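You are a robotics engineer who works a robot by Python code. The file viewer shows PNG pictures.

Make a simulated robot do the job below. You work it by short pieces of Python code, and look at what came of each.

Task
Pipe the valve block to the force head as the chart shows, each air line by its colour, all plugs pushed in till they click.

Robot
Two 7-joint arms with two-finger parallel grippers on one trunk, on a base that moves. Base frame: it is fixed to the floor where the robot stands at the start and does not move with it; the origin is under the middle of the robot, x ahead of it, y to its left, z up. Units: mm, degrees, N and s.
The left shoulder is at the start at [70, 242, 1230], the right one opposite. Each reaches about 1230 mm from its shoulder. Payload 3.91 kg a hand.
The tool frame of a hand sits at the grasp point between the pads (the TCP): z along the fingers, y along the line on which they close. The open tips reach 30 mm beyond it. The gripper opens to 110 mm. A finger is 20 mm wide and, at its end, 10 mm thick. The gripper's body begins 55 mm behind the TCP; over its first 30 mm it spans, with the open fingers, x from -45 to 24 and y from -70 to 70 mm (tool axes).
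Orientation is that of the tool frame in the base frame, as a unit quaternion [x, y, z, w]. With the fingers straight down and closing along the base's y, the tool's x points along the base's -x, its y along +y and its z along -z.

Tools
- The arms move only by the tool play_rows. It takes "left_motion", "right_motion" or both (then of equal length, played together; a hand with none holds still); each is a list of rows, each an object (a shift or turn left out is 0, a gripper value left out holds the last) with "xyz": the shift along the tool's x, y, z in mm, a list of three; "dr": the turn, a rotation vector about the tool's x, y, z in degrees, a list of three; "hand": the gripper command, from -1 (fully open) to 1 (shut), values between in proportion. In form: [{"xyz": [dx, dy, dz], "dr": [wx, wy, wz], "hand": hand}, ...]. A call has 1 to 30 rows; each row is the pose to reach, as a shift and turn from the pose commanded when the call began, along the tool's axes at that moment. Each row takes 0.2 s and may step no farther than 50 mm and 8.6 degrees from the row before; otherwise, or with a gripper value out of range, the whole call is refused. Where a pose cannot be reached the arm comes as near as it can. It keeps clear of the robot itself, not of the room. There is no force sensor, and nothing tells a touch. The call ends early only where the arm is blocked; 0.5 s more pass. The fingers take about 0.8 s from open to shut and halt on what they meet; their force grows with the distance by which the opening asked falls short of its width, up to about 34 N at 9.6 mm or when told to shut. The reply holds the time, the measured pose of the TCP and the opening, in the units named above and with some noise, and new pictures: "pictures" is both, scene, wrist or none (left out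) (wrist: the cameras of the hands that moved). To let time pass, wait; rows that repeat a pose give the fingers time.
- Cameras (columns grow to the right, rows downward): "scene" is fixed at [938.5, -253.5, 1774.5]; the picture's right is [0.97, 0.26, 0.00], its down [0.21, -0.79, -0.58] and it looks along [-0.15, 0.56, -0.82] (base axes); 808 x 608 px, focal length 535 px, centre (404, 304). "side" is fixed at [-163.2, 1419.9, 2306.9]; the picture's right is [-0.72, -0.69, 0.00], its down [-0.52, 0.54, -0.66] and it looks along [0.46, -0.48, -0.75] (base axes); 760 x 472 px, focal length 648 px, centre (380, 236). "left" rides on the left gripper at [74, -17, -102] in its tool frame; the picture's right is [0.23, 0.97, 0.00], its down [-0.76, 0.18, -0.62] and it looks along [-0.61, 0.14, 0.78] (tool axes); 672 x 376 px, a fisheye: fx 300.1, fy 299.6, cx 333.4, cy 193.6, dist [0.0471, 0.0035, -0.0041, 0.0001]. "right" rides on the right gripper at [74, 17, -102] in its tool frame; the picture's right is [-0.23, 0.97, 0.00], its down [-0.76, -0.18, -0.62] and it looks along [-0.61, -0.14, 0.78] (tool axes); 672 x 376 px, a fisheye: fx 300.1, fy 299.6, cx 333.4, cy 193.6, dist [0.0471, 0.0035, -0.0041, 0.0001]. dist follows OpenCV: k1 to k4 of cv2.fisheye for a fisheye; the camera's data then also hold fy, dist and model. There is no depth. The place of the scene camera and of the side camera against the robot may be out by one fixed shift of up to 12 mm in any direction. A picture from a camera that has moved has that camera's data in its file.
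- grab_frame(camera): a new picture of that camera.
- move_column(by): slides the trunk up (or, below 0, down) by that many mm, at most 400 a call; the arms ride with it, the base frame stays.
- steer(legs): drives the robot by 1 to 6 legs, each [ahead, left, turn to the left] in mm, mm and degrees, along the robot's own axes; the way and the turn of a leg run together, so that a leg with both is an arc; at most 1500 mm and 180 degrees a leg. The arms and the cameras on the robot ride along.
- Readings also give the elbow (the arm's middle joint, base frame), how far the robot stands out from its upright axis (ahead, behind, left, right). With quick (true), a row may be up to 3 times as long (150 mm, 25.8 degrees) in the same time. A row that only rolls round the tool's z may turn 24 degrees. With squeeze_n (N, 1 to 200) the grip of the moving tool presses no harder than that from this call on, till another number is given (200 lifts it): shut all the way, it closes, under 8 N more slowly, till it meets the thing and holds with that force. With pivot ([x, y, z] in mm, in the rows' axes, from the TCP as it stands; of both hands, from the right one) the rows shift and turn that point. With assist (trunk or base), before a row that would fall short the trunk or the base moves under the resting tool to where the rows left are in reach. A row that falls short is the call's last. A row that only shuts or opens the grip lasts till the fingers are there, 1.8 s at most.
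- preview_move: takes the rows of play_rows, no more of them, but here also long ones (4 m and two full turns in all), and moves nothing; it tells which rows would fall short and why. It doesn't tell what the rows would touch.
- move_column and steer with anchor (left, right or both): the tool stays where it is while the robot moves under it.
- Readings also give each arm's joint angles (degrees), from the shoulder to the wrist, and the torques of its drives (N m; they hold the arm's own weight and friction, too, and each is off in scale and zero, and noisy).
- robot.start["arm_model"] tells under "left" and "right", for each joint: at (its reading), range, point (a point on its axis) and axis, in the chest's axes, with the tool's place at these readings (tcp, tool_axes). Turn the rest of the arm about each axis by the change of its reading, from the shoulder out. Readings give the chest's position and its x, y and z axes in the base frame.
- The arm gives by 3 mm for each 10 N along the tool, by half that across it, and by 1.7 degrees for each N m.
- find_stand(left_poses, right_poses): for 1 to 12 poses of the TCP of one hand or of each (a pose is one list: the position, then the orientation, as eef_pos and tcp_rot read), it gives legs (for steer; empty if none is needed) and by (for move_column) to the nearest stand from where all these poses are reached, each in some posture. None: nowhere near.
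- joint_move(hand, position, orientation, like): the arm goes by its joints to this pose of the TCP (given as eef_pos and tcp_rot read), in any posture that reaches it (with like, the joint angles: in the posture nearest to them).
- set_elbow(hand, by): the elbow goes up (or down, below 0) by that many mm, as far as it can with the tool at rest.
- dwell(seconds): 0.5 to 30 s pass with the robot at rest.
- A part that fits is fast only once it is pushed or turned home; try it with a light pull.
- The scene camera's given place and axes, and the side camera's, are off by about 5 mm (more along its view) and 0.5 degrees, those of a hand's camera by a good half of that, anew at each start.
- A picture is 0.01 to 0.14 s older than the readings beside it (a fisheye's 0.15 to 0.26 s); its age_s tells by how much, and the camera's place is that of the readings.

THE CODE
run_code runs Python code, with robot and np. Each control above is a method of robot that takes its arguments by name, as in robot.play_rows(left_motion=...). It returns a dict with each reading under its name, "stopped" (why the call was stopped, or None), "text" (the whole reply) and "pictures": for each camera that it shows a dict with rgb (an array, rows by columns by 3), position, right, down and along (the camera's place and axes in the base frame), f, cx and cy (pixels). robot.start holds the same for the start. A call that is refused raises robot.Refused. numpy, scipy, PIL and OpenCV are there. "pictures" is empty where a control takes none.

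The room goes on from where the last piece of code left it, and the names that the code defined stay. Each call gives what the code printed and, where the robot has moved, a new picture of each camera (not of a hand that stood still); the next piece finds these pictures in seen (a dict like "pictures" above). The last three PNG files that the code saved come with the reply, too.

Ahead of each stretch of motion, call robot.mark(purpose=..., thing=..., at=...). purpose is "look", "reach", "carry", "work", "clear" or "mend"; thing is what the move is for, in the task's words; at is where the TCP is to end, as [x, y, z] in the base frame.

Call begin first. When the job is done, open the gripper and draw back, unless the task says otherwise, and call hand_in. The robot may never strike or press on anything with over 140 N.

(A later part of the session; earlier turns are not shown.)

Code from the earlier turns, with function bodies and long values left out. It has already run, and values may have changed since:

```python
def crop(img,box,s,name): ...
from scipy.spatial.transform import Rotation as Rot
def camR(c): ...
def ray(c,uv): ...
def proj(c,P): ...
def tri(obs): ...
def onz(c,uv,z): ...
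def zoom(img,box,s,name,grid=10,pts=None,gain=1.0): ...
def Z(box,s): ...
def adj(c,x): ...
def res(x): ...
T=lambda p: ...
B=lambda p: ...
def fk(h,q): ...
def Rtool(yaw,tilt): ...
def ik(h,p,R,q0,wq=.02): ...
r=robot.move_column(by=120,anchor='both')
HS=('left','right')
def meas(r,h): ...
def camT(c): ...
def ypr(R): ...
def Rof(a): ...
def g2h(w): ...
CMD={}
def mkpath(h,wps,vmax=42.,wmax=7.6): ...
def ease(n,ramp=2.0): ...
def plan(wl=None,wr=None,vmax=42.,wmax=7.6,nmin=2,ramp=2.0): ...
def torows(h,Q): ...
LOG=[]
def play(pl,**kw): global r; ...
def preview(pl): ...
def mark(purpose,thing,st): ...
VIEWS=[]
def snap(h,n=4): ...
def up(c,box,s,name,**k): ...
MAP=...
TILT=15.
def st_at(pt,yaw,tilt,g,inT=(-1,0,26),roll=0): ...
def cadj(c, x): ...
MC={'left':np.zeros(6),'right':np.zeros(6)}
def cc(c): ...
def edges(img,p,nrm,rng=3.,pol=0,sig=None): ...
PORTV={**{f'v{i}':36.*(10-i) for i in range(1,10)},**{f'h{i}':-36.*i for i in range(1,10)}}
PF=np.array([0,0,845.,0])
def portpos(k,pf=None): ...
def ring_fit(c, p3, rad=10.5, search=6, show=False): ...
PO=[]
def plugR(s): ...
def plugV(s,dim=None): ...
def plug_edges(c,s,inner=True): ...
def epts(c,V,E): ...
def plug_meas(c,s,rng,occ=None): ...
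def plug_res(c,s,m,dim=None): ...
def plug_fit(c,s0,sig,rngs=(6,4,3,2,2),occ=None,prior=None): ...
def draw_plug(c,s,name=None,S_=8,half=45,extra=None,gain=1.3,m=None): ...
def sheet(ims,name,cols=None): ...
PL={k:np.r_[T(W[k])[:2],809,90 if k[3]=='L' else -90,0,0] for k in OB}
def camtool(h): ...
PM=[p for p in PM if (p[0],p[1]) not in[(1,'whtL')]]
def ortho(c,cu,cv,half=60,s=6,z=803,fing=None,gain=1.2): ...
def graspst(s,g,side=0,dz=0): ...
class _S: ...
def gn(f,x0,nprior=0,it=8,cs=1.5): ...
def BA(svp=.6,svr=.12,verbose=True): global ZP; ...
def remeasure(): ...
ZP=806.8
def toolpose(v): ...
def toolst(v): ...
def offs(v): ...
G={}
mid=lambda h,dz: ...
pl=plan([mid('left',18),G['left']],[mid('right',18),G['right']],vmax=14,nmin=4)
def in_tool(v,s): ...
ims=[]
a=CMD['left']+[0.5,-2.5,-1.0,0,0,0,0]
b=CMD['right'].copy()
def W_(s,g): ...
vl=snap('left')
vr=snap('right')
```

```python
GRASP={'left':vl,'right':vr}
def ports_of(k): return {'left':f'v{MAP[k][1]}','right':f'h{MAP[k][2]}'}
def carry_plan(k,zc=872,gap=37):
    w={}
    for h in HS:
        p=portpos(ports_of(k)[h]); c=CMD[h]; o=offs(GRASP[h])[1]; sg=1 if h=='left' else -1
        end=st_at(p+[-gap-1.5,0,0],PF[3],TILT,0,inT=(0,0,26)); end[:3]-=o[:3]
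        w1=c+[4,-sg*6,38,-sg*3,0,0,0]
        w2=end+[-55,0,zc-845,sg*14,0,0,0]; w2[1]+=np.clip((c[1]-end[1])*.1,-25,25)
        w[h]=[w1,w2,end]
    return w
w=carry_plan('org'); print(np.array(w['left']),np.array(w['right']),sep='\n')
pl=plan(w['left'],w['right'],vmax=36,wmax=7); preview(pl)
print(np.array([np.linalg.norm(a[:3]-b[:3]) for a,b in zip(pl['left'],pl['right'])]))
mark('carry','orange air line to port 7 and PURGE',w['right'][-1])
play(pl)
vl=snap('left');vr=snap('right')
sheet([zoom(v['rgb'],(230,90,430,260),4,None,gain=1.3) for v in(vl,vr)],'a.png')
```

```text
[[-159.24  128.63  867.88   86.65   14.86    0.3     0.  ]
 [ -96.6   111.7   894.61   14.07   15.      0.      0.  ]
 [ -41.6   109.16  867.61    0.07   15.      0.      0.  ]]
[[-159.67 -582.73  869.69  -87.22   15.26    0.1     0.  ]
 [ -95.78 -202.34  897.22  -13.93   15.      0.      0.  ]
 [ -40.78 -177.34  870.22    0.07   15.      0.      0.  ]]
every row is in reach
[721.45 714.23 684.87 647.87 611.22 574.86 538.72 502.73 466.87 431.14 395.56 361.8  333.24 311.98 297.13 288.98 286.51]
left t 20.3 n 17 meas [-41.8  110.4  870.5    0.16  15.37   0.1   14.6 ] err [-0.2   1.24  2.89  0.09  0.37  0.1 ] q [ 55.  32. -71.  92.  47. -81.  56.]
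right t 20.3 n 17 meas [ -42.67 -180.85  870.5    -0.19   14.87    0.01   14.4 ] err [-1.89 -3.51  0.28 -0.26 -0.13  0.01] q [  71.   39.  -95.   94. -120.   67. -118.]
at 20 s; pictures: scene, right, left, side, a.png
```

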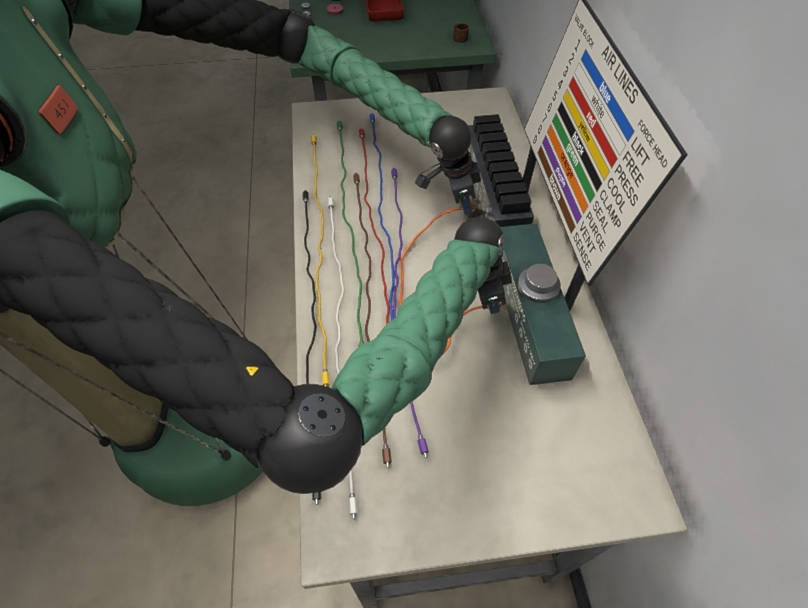

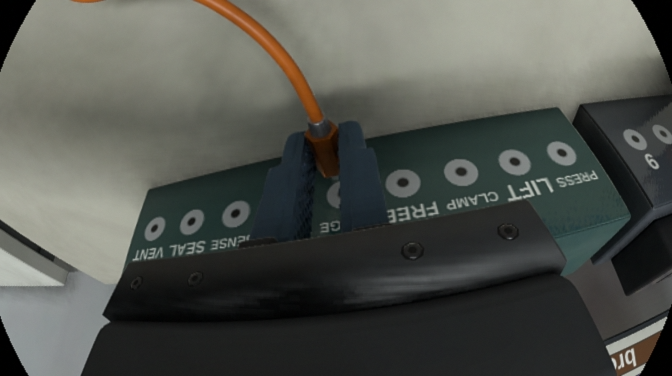

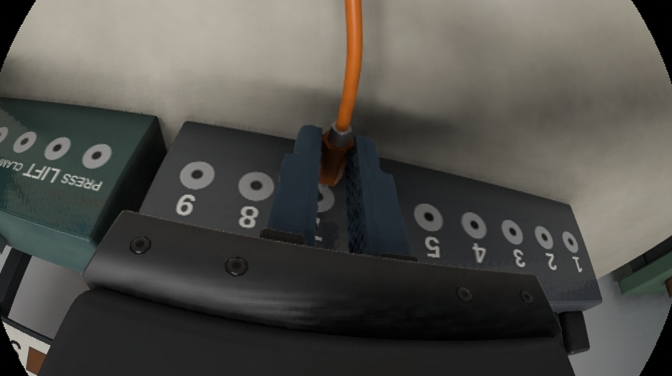

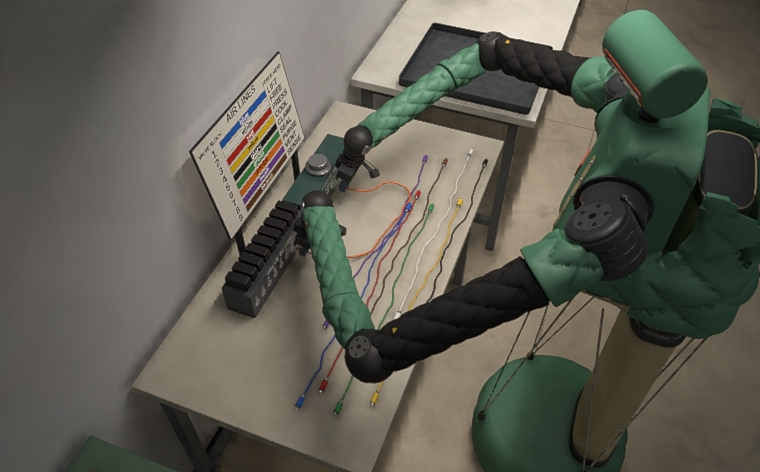

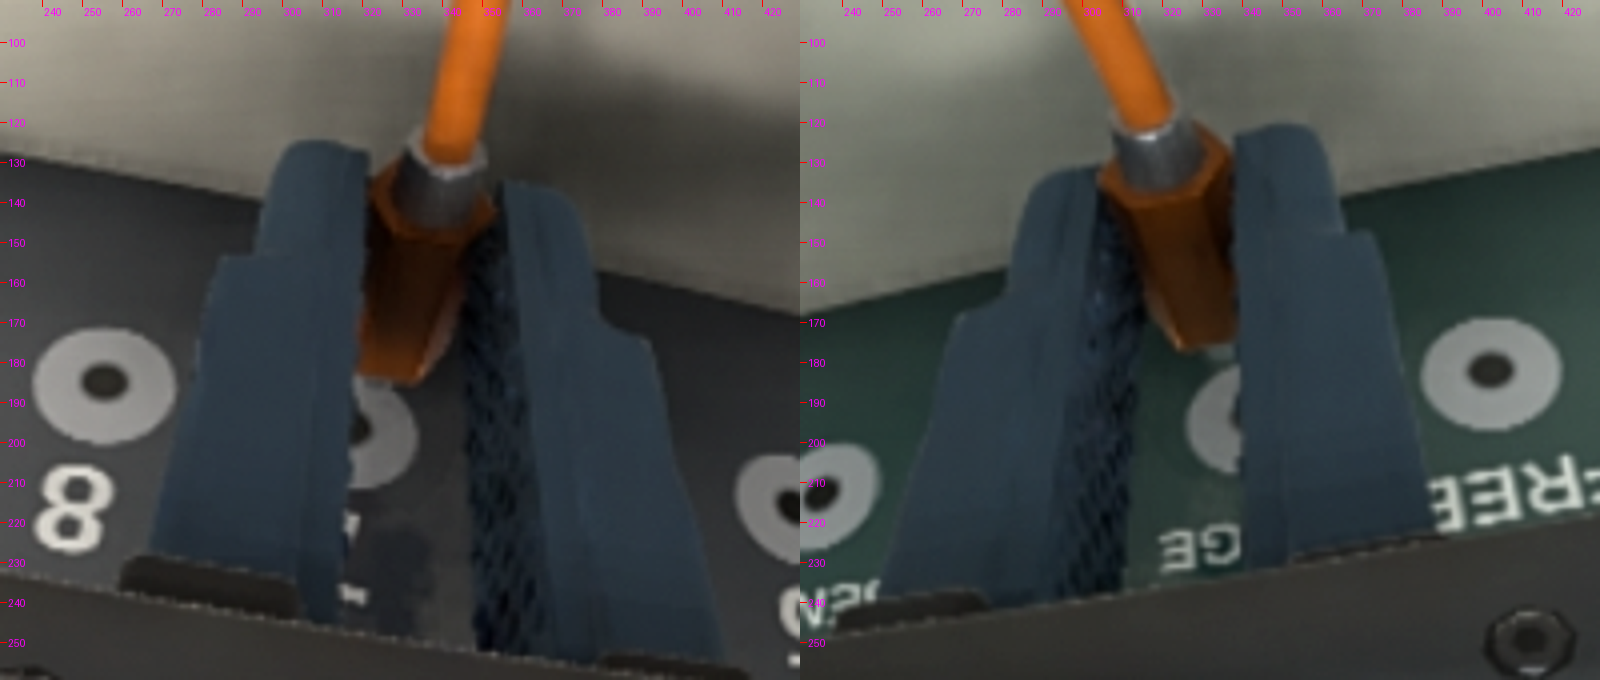

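```python
def rings(v,add=True):
    c=cc(v);L=[]
    for k in PORTV:
        f=ring_fit(c,portpos(k),rad=10.3,search=7)
        if f and f[2]<.3 and abs(f[1]-10.3)<.35: L.append((v['id'],k,f[0]))
    if add:
        PO[:]=[p for p in PO if p[0]!=v['id']]+L
    return L
def localcam(v,L):
    f=lambda x:np.r_[x/np.repeat([.8,.12],3),((proj(cadj(v,MC[v['hand']]+x),[portpos(k) for _,k,_ in L])-np.array([p[2] for p in L]))/.15).ravel()]
    s=gn(f,np.zeros(6),nprior=6); return cadj(v,MC[v['hand']]+s.x),s.x,s.fun[6:]*.15
for v in(vl,vr):
    L=rings(v);c,x,e=localcam(v,L);print([p[1] for p in L],x,e)
BA()
```

```text
['v1', 'v2', 'v3', 'v4', 'v5', 'v8', 'v9', 'h1', 'h2', 'h3'] [ 0.14  0.73 -1.17  0.06 -0.   -0.07] [ 0.02 -0.03  0.02  0.01 -0.01  0.02 -0.01  0.05  0.    0.01  0.01 -0.03  0.    0.   -0.01 -0.01 -0.   -0.   -0.01  0.01]
['v9', 'h1', 'h2', 'h3', 'h4', 'h7', 'h8', 'h9'] [ 0.06 -1.2  -1.01 -0.09 -0.   -0.06] [ 0.02 -0.02 -0.02  0.02  0.02 -0.02  0.01  0.02  0.01 -0.01  0.01 -0.   -0.01  0.02 -0.02 -0.05]
MC {'left': array([ 0.3 , -0.4 ,  2.57,  0.16, -0.01,  0.2 ]), 'right': array([ 3.77,  1.35,  0.83,  0.2 ,  0.09, -0.13])} 
PF [  3.19   0.78 845.27   0.12] DIM [ 7.84 26.02] FIN [ 9.65 29.9   1.03] ZP 806.9983362202275 0.999755797805497 
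sd [0.25 0.5  0.66 0.09 0.08 0.08 0.29 0.6  0.73 0.14 0.09 0.08 0.46 0.36 0.76 0.08 0.06 0.18 0.15 0.65 0.18 0.78 0.  ]
rms [0.7, 0.29, 0.39, 0.63]
0 [ 1.05 -0.21 -0.71 -0.09 -0.02 -0.03]
1 [ 0.01  0.32 -0.35  0.07  0.02  0.  ]
2 [-0.7  -0.81  1.75  0.01 -0.    0.01]
3 [-0.13 -0.21  0.8  -0.04  0.06 -0.  ]
4 [ 0.36  0.06 -1.02 -0.02 -0.07  0.01]
5 [ 0.01  0.13 -0.1   0.02 -0.   -0.  ]
6 [ 0.23  0.09  0.72  0.01 -0.09  0.1 ]
7 [ 0.11  0.06 -0.08  0.03 -0.07 -0.02]
12 [ 0.28  0.53 -0.46  0.07 -0.   -0.04]
13 [ 0.03 -0.5  -0.57 -0.07 -0.02 -0.03]
blkL [-425.65  238.68  807.     87.51    0.      0.  ]
bluL [-225.98  535.98  807.     89.38    0.      0.  ]
grnL [-321.56  515.35  807.     90.1     0.      0.  ]
orgL [-165.22  145.5   807.     89.9     0.      0.  ]
orgR [-164.68 -598.97  807.    -90.25    0.      0.  ]
purL [-190.58  293.94  807.     87.42    0.      0.  ]
purR [-224.54 -450.1   807.    -93.81    0.      0.  ]
redL [-261.37  472.16  807.     90.44    0.      0.  ]
redR [-258.42 -272.29  807.    -90.17    0.      0.  ]
whtL [-363.4   207.05  807.     88.92    0.      0.  ]
whtR [-359.64 -537.76  807.    -88.85    0.      0.  ]
at 20 s; pictures: none, as the robot has not moved
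```

```python
ZP=807.0
RL=Rof([0,TILT,0])
def levelcam(v):
    ct=cadj(camtool(v['hand']),MC[v['hand']]); c=dict(ct); c['position']=RL@ct['position']; c['right'],c['down'],c['along']=camR(ct)@RL.T; c['rgb']=v['rgb']; return c
def occ_f(c,g):
    cp=RL.T@c['position']
    def occ(p):
        t=p@RL; f=(cp[0]-10.)/(cp[0]-t[:,0]); y=cp[1]+(t[:,1]-cp[1])*np.minimum(f,1)
        return y*np.sign(cp[1])>g/2-1.0
    return occ
def held_fit(v,z0,s0=None,sz=.3,spitch=.7,pitch0=0):
    c=levelcam(v); best=None
    for x in([6,8,10,12] if s0 is None else [s0[0]]):
        pr=np.array([x,0,z0,0,pitch0,0.]); st=pr if s0 is None else s0
        s,m,e=plug_fit(c,st,np.array([5,.6,sz,1.5,spitch,8]),rngs=(4,3,2,1.5),occ=occ_f(c,v['grip']),prior=pr)
        sc=np.sum(m[3]*np.exp(-(plug_res(c,s,m)/m[3]/.5)**2))
        if best is None or sc>best[0]: best=(sc,s,m,e)
    return best[1],best[2],best[3],c
ims=[];HELD={}
for h,v in zip(HS,(vl,vr)):
    g=GRASP[h]; zt=(toolst(g)[2]+g['meas'][0][2])/2; print(h,toolst(g),g['meas'][0],zt)
    for vv in(g,v):
        for sz in(5,.3):
            s,m,e,c=held_fit(vv,ZP-zt,sz=sz);print('  ',sz,s,round(e,2),len(m[0]))
        ims.append(draw_plug(c,s,m=m,gain=1.8,half=40))
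    HELD[h]=s
sheet(ims,'a.png',2)
```

```text
left [-165.4   133.78  832.45   89.77   15.05    0.11] [-164.51  134.16  832.4 ] 832.4267219399096
   5 [  8.97  -0.18 -23.82   0.6    0.12  -0.29] 0.14 17
   0.3 [ 10.8    0.18 -25.36   1.14   0.65   0.13] 0.22 25
   5 [ 10.65   0.02 -24.59   0.97   0.07  -0.56] 0.2 21
   0.3 [ 11.53   0.19 -25.4    1.02   0.16  -0.09] 0.25 21
right [-166.41 -589.54  832.44  -90.34   15.05    0.01] [-165.43 -590.7   831.6 ] 832.0211063707015
   5 [  6.71  -0.   -23.79  -0.22   0.13   3.9 ] 0.27 19
   0.3 [  7.88  -0.04 -24.98  -0.14   0.29  -2.7 ] 0.21 22
   5 [  6.96  -0.07 -23.84  -0.6   -0.06  -0.81] 0.12 24
   0.3 [  8.12  -0.35 -24.99  -0.61   0.05  -1.57] 0.17 24
at 20 s; pictures: a.png
```

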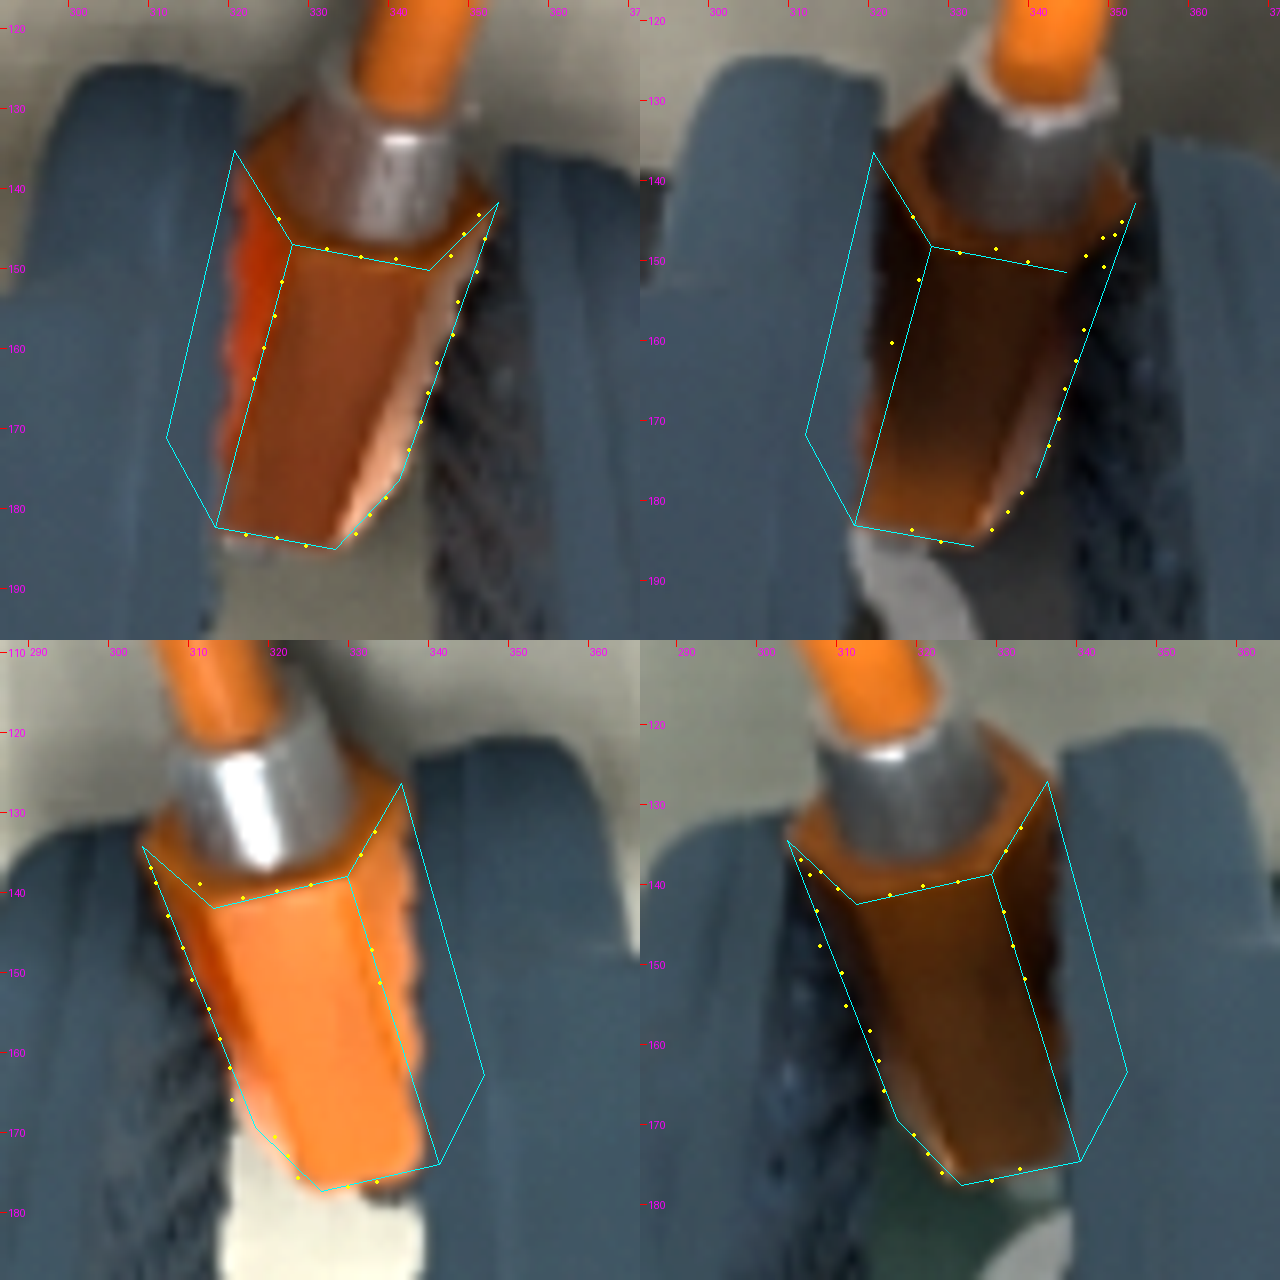

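```python
ims=[]
for vid,k in((0,'bluL'),(0,'grnL'),(2,'purL'),(2,'orgL'),(5,'whtR')):
    p=[q for q in PM if q[0]==vid and q[1]==k][0]; c=cc(VIEWS[vid]); s=p[2]
    pts=proj(c,[s[:3]+plugR(s)@[13+d,0,0] for d in(0,4,8,12)])
    q0=pts[1].round().astype(int); ims.append(zoom(c['rgb'],(q0[0]-18,q0[1]-18,q0[0]+18,q0[1]+18),14,None,pts=pts,gain=1.3))
sheet(ims,'a.png',3)
```

```text
at 20 s; pictures: a.png
```

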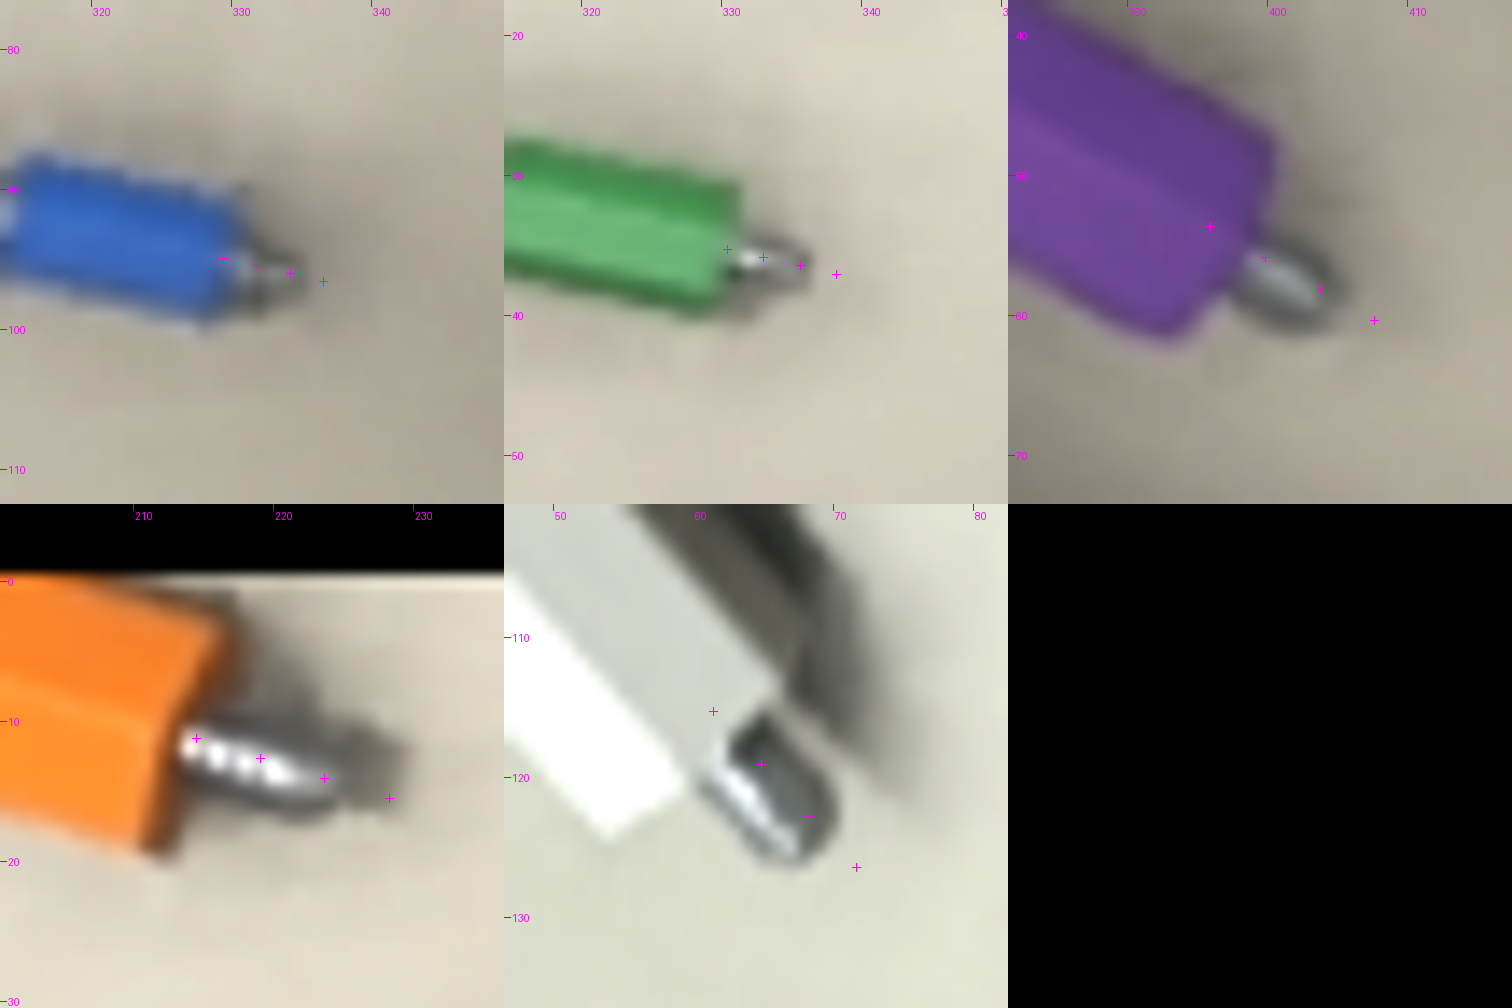

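```python
HELD['left']=np.array([11.1,.1,-25.15,.5,0,0]); HELD['right']=np.array([7.9,-.1,-24.8,-.3,0,0])
def state(v,port,verbose=True):
    # where the held plug is against its port, from the rings in this picture
    h=v['hand']; L=rings(v); c,x,e=localcam(v,L); ct=cadj(camtool(h),MC[h])
    R=camR(c).T@camR(ct); p=c['position']-R@ct['position']
    s=HELD[h]; Rw=R@RL.T; ax=Rw@plugR(s)[:,0]; ctr=p+Rw@s[:3]
    Rp=Rot.from_euler('z',PF[3],degrees=True).as_matrix()
    tip=Rp.T@(ctr+23*ax-portpos(port)); a=Rp.T@ax; ang=np.degrees([a[1],a[2]])
    if verbose: print(h,port,'rings',len(L),'res',round(float(np.abs(e).max()),2),'tip',tip,'gap',round(10-tip[0],2),'yaw,pitch',ang)
    return tip,ang,Rw@(s[:3])+23*ax
def aim(v,port,depth,dv=0,dz=0,turn=True):
    h=v['hand'];tip,ang,lever=state(v,port); c=CMD[h].copy(); n=c.copy()
    if turn: n[3]-=ang[0]; n[4]-=ang[1]
    dR=Rof(n[3:6])@Rof(c[3:6]).T
    n[:3]+=np.array([depth,dv,dz])-tip-(dR@lever-lever); return n
pt=ports_of('org')
A={h:aim(v,pt[h],-2) for h,v in zip(HS,(vl,vr))}
mark('carry','orange air line to port 7 and PURGE',A['right'])
play(plan([A['left']],[A['right']],vmax=6,nmin=3,ramp=1.2))
vl=snap('left');vr=snap('right')
for h,v in zip(HS,(vl,vr)): state(v,pt[h])
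def show2(name='a.png',gain=1.8,pt=None):
    sheet([zoom(v['rgb'],(280,110,380,220),8,None,gain=gain) for v in(vl,vr)],name)
show2()
```

```text
left v7 rings 10 res 0.05 tip [-11.05   1.54  -0.39] gap 21.05 yaw,pitch [0.57 0.3 ]
right h5 rings 8 res 0.04 tip [-16.3   -0.36   0.78] gap 26.3 yaw,pitch [-0.59 -0.15]
left t 21.7 n 4 meas [-33.64 107.9  870.7   -0.42  14.99   0.02  14.6 ] err [-1.21 -0.06  2.52  0.09  0.29  0.02] q [ 55.  32. -71.  91.  48. -80.  55.]
right t 21.7 n 4 meas [ -29.06 -179.32  871.      0.38   15.14    0.11   14.4 ] err [-2.51 -2.02  1.63 -0.27 -0.01  0.11] q [  71.   39.  -94.   92. -120.   66. -120.]
left v7 rings 10 res 0.04 tip [-2.43 -0.88  0.57] gap 12.43 yaw,pitch [ 0.06 -0.06]
right h5 rings 8 res 0.05 tip [-2.25  0.11  0.85] gap 12.25 yaw,pitch [-0.01  0.22]
at 22 s; pictures: scene, right, left, side, a.png
```

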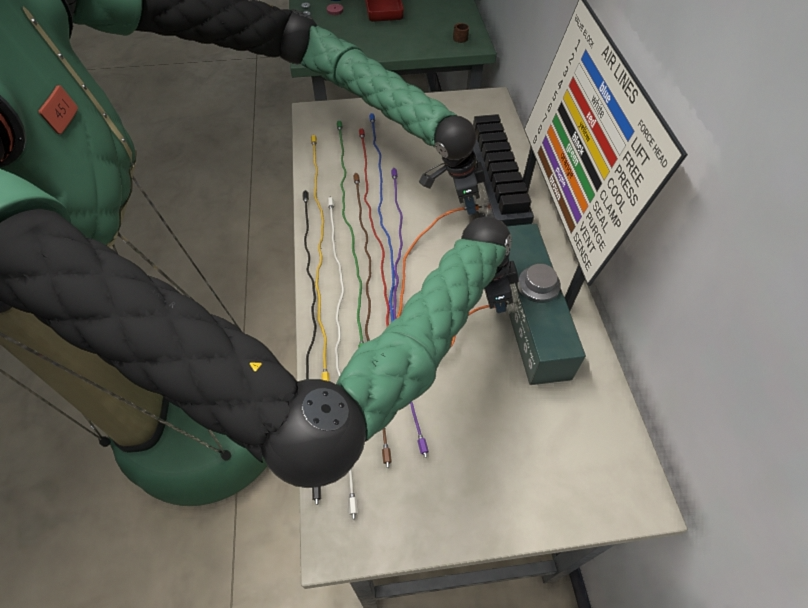

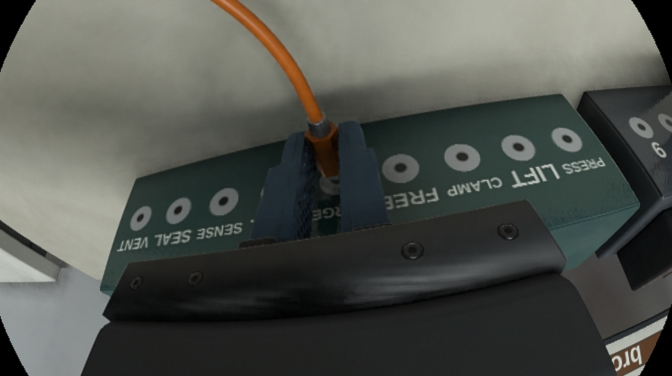

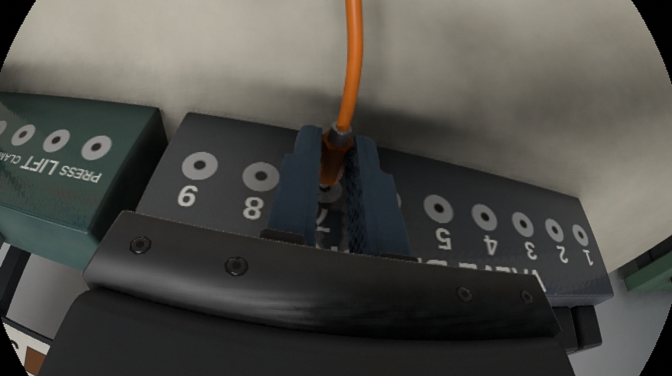

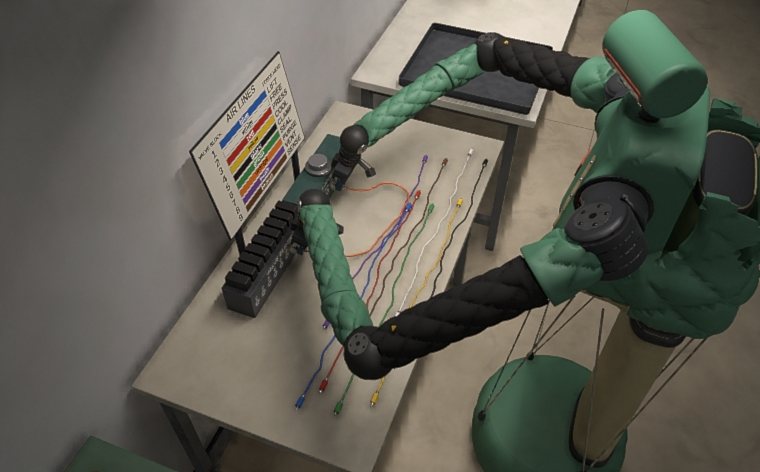

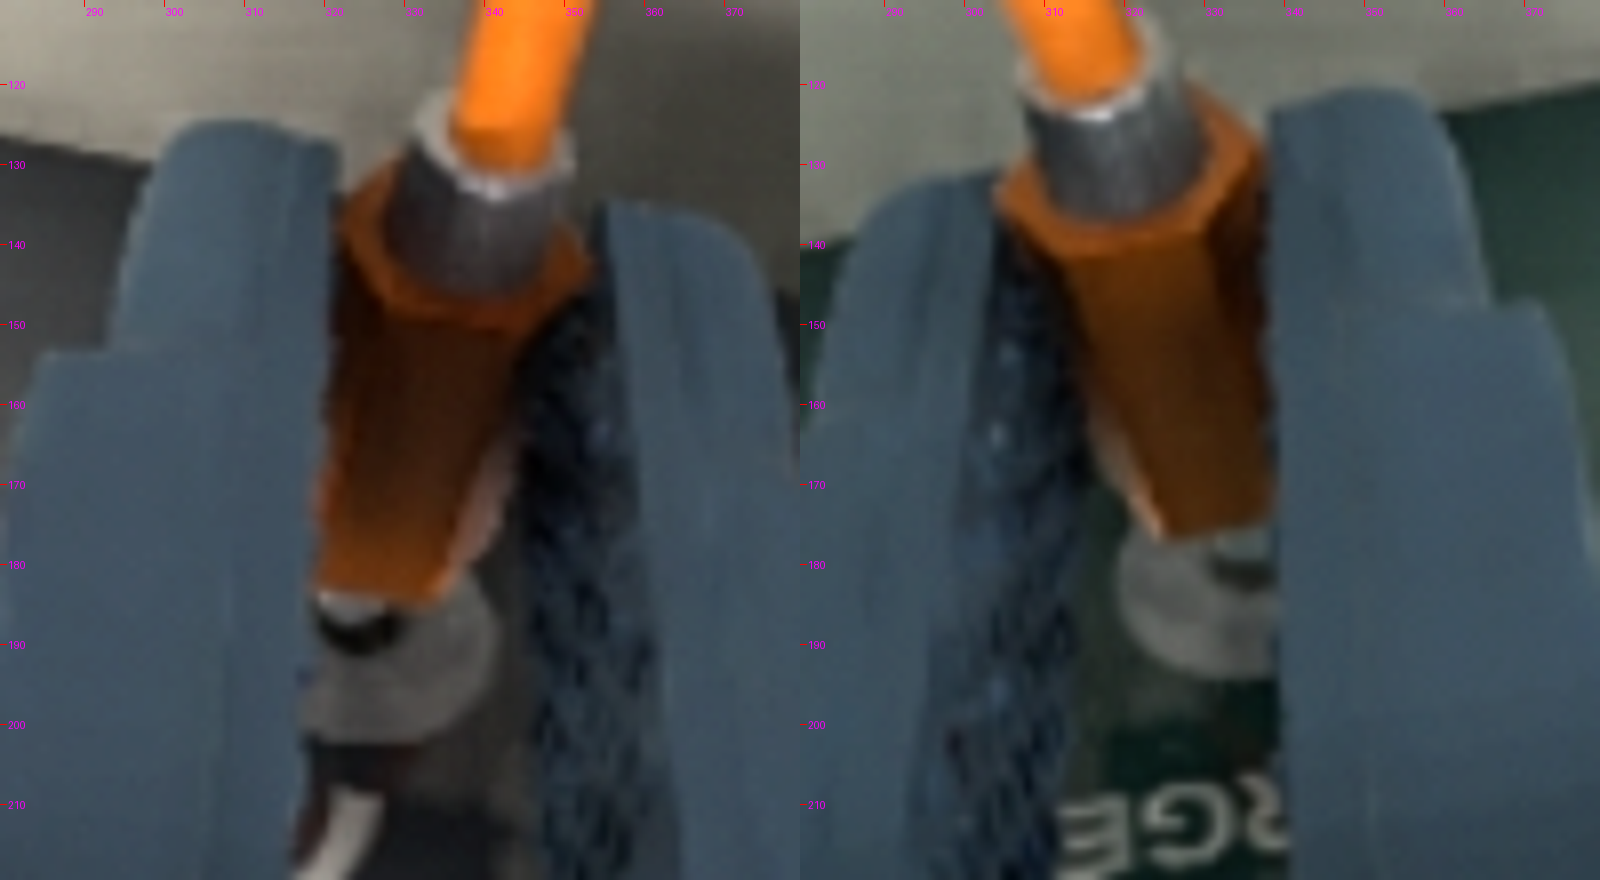

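```python
def push_rows(h,v,port,depths):
    n=aim(v,port,0); return np.array([n+[d,0,0,0,0,0,0] for d in depths])
pl={h:push_rows(h,v,pt[h],[-1,2,5,8,11,13]) for h,v in zip(HS,(vl,vr))}
mark('work','push the orange plugs in till they click',pl['right'][-1])
play(pl)
vl=snap('left');vr=snap('right')
for h,v in zip(HS,(vl,vr)):
    state(v,pt[h]); print(np.array(r[h+'_joint torques'])-LOG[-2][h+'_joint torques'], held_fit(v,HELD[h][2],s0=HELD[h])[0])
show2()
```

```text
left v7 rings 10 res 0.04 tip [-2.43 -0.88  0.57] gap 12.43 yaw,pitch [ 0.06 -0.06]
right h5 rings 8 res 0.05 tip [-2.25  0.11  0.85] gap 12.25 yaw,pitch [-0.01  0.22]
left t 23.3 n 6 meas [-20.85 109.01 871.    -0.48  14.22   0.29  14.6 ] err [-3.83  0.14  3.42  0.09 -0.54  0.29] q [ 56.  31. -71.  88.  49. -80.  53.]
right t 23.3 n 6 meas [ -16.76 -179.41  869.8     0.5    14.56    0.1    14.4 ] err [-5.57 -2.    1.16 -0.16 -0.37  0.1 ] q [  71.   37.  -94.   89. -118.   66. -122.]
left v7 rings 9 res 0.03 tip [ 9.16  0.16 -0.19] gap 0.84 yaw,pitch [ 0.02 -0.75]
[10.89  0.43  2.58 -4.5  -2.53  1.68 -0.05] [ 11.31   0.06 -25.13   0.56   0.17   0.88]
right h5 rings 8 res 0.07 tip [ 8.54 -0.24 -0.84] gap 1.46 yaw,pitch [-0.03 -0.62]
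[ 5.53 -1.8   1.65 -5.41 -1.41 -1.05  0.41] [  7.91  -0.01 -24.81  -0.41  -0.09   0.06]
at 23 s; pictures: scene, right, left, side, a.png
```

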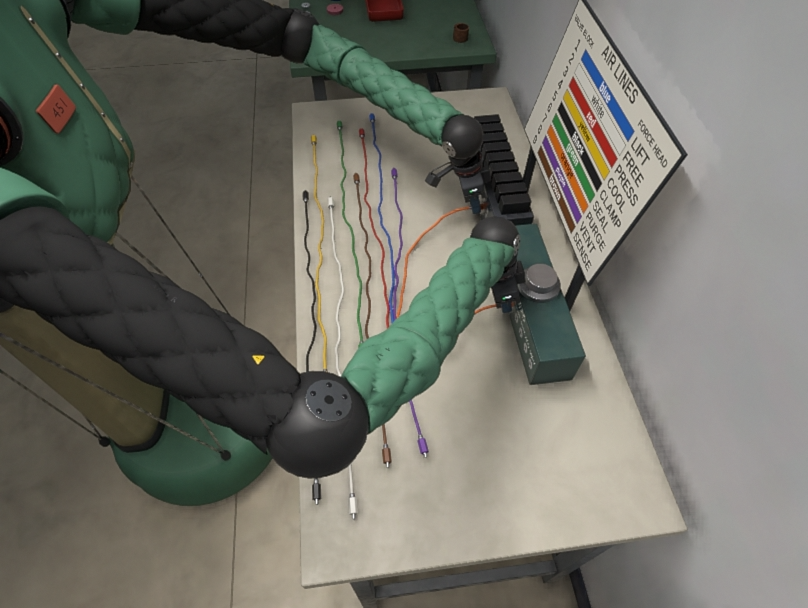

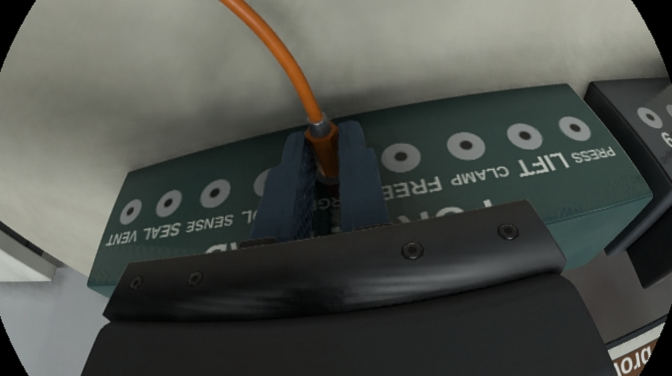

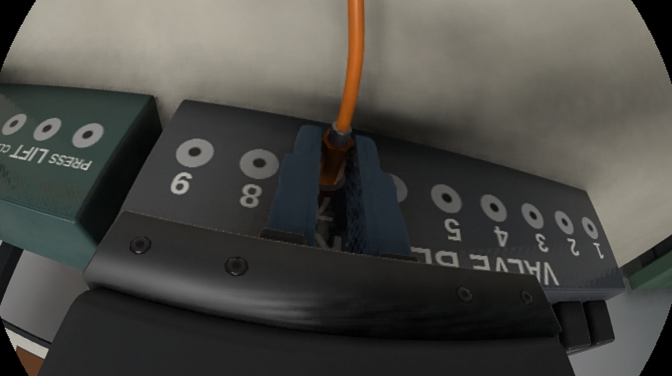

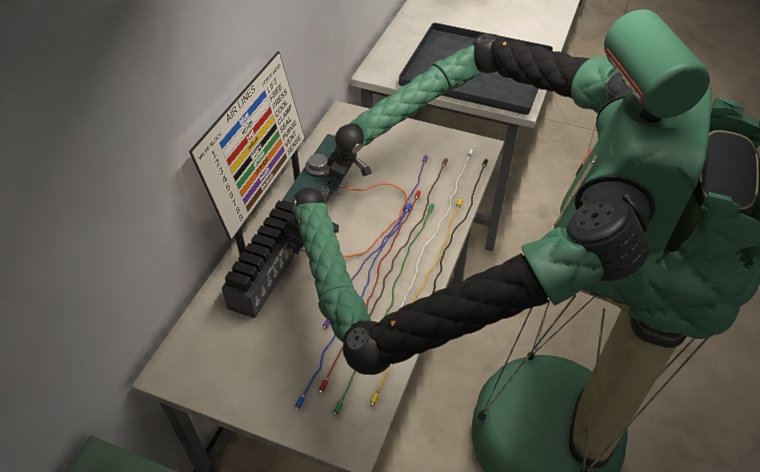

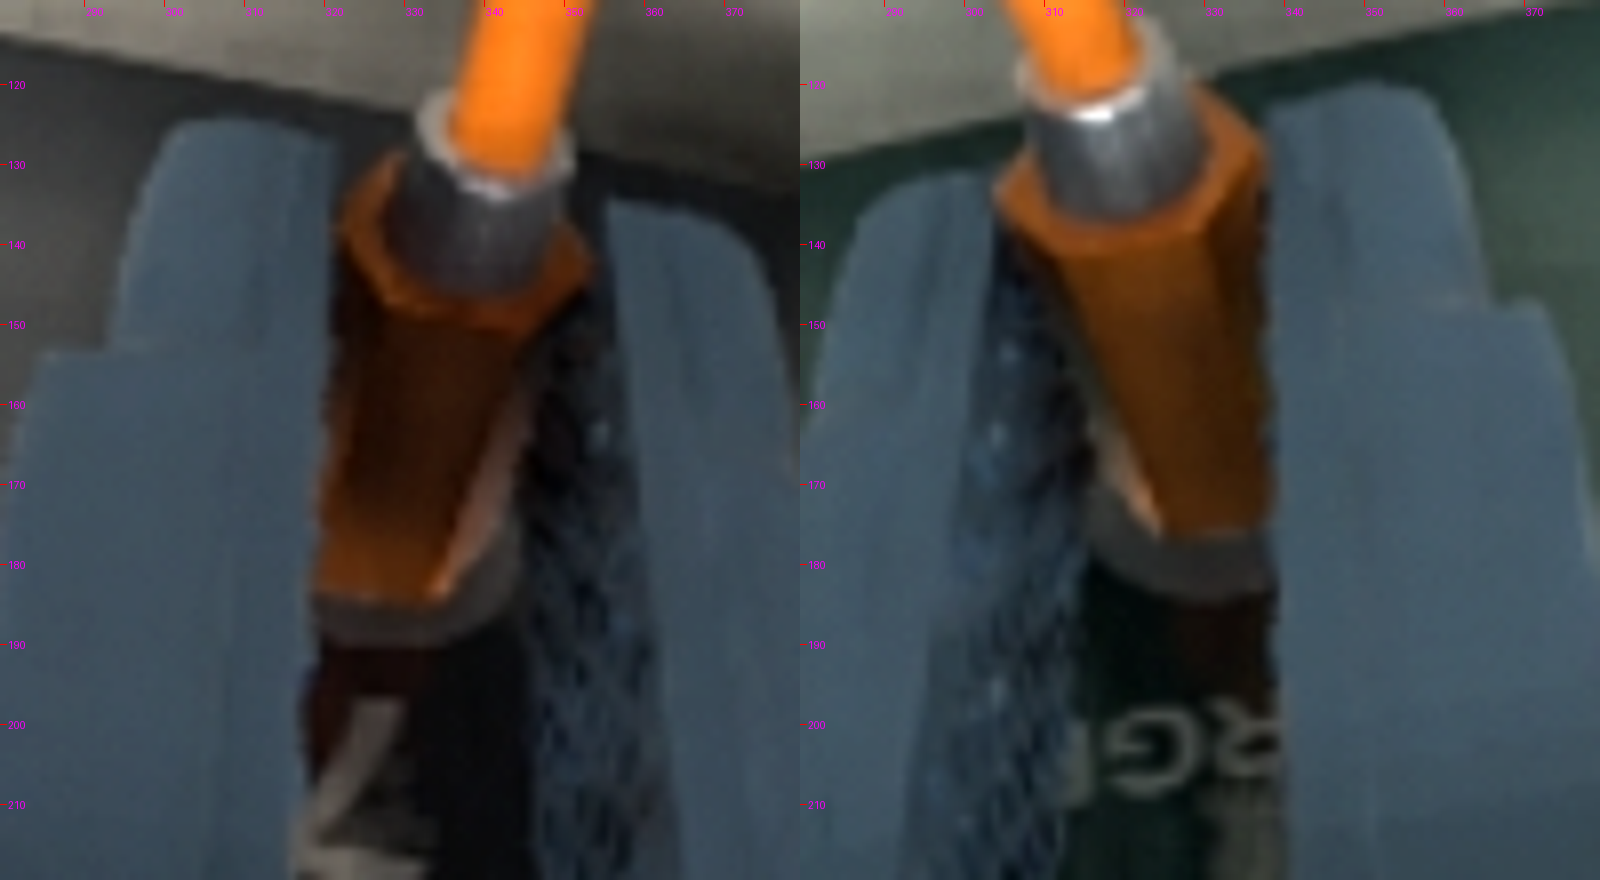

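```python
def force(h,ra,rb):
    q=np.array(rb[h+'_joint angles']);p,R,_=fk(h,q);J=[]
    for i in range(7):
        d=q.copy();d[i]+=.01;J.append((fk(h,d)[0]-p)/np.radians(.01)/1000)
    dt=np.array(rb[h+'_joint torques'])-ra[h+'_joint torques'];w=1/np.array([2,2,1,1,.25,.25,.25])
    return np.linalg.lstsq(np.array(J)*w[:,None],dt*w,rcond=None)[0]
r_free=LOG[-2]
for h in HS: print(h,force(h,r_free,r))
pl={h:np.array([CMD[h]+[d,0,0,0,d*.1,0,0] for d in(2,4)]) for h in HS}
mark('work','push the orange plugs in till they click',pl['right'][-1])
play(pl)
vl=snap('left');vr=snap('right')
for h,v in zip(HS,(vl,vr)):
    state(v,pt[h]); print(force(h,r_free,r), held_fit(v,HELD[h][2],s0=HELD[h])[0])
show2()
```

```text
left [16.58 -0.04 -1.02]
right [11.94  0.4  -2.94]
left t 23.9 n 2 meas [-20.61 108.8  871.2   -0.37  13.88   0.34  14.6 ] err [-7.6  -0.07  3.62  0.19 -1.27  0.34] q [ 56.  30. -71.  87.  50. -80.  53.]
right t 23.9 n 2 meas [ -15.12 -178.58  868.3     0.49   14.05   -0.03   14.4 ] err [-7.92 -1.17 -0.34 -0.17 -1.27 -0.03] q [  72.   37.  -94.   88. -117.   66. -122.]
left v7 rings 9 res 0.06 tip [ 9.8   0.21 -0.27] gap 0.2 yaw,pitch [ 0.11 -1.16]
[30.64 -3.35 -2.63] [ 11.43   0.09 -25.12   0.56   0.24   1.3 ]
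right h5 rings 8 res 0.05 tip [10.77 -0.11 -1.03] gap -0.77 yaw,pitch [-0.06 -0.94]
[22.35  4.69 -3.08] [  7.98  -0.11 -24.81  -0.23  -0.06   0.68]
at 24 s; pictures: scene, side, a.png
```

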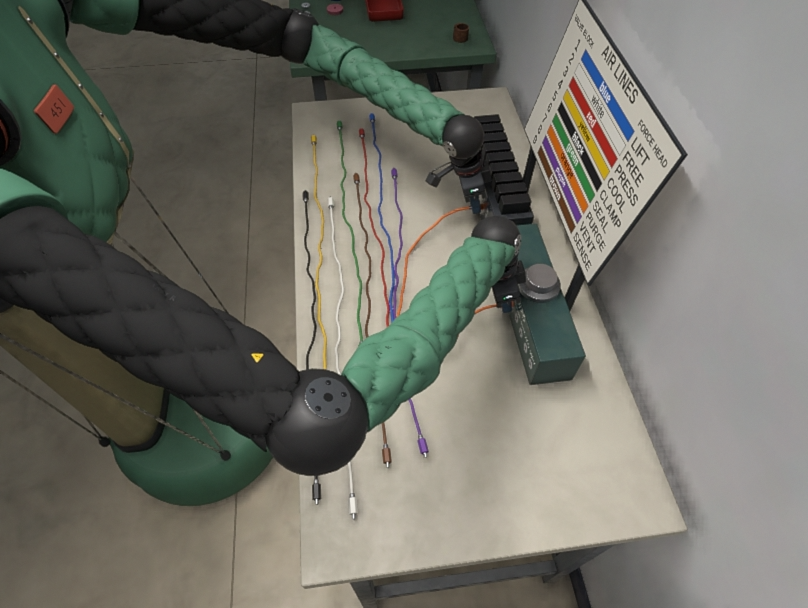

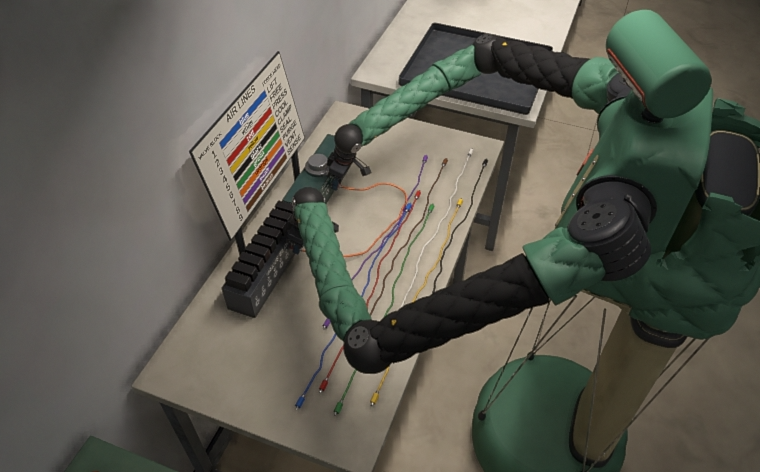

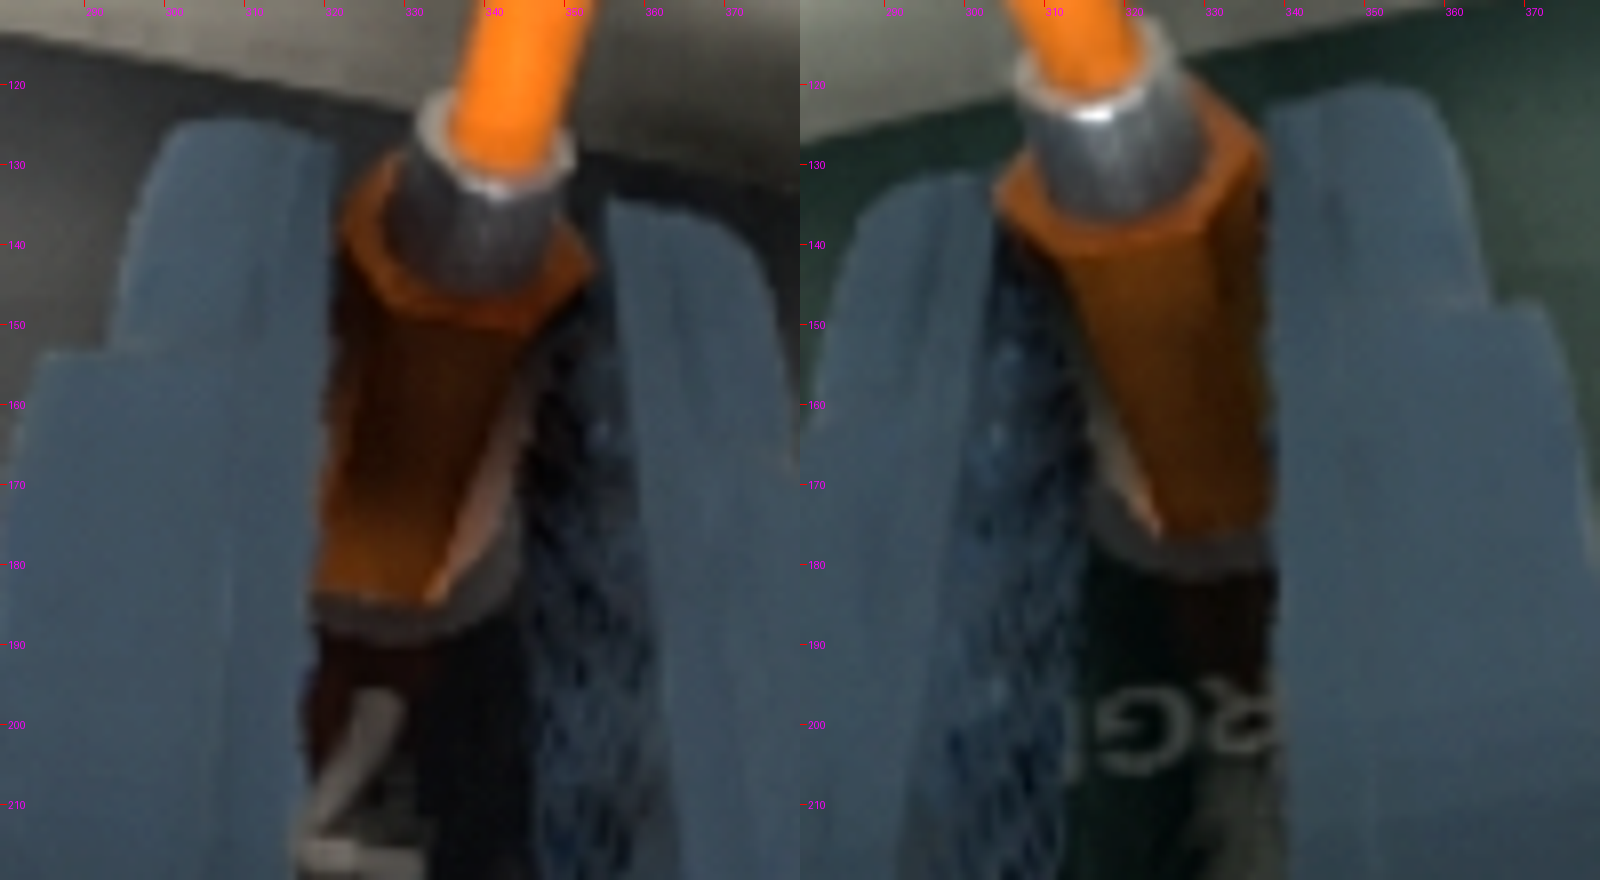

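```python
pl={'left':np.array([CMD['left']+[-5,0,0,0,-.4,0,0],CMD['left']+[-9.3,0,0,0,-.4,0,0]]),'right':np.array([CMD['right']+[-5,0,0,0,-.4,0,0],CMD['right']+[-8.6,0,0,0,-.4,0,0]])}
mark('work','light pull on the orange plugs',pl['right'][-1])
play(pl)
vl=snap('left');vr=snap('right')
for h,v in zip(HS,(vl,vr)):
    state(v,pt[h]); print(force(h,r_free,r), held_fit(v,HELD[h][2],s0=HELD[h])[0])
show2()
```

```text
left t 24.6 n 2 meas [-21.17 109.03 870.5   -0.33  15.03   0.23  14.6 ] err [1.15 0.16 2.92 0.23 0.28 0.23] q [ 56.  31. -71.  89.  48. -80.  54.]
right t 24.6 n 2 meas [ -15.48 -178.65  868.      0.4    14.76   -0.05   14.4 ] err [ 0.32 -1.24 -0.64 -0.26 -0.16 -0.05] q [  71.   38.  -94.   89. -119.   66. -122.]
left v7 rings 9 res 0.05 tip [ 9.87  0.3  -0.21] gap 0.13 yaw,pitch [ 0.19 -0.04]
[ 1.83  0.42 -4.66] [ 11.34   0.12 -25.11   0.49   0.35   2.02]
right h5 rings 8 res 0.05 tip [10.82 -0.15 -1.08] gap -0.82 yaw,pitch [-0.14 -0.2 ]
[ 1.73  2.82 -4.81] [  8.08  -0.13 -24.81  -0.33  -0.11   0.44]
at 25 s; pictures: scene, side, a.png
```

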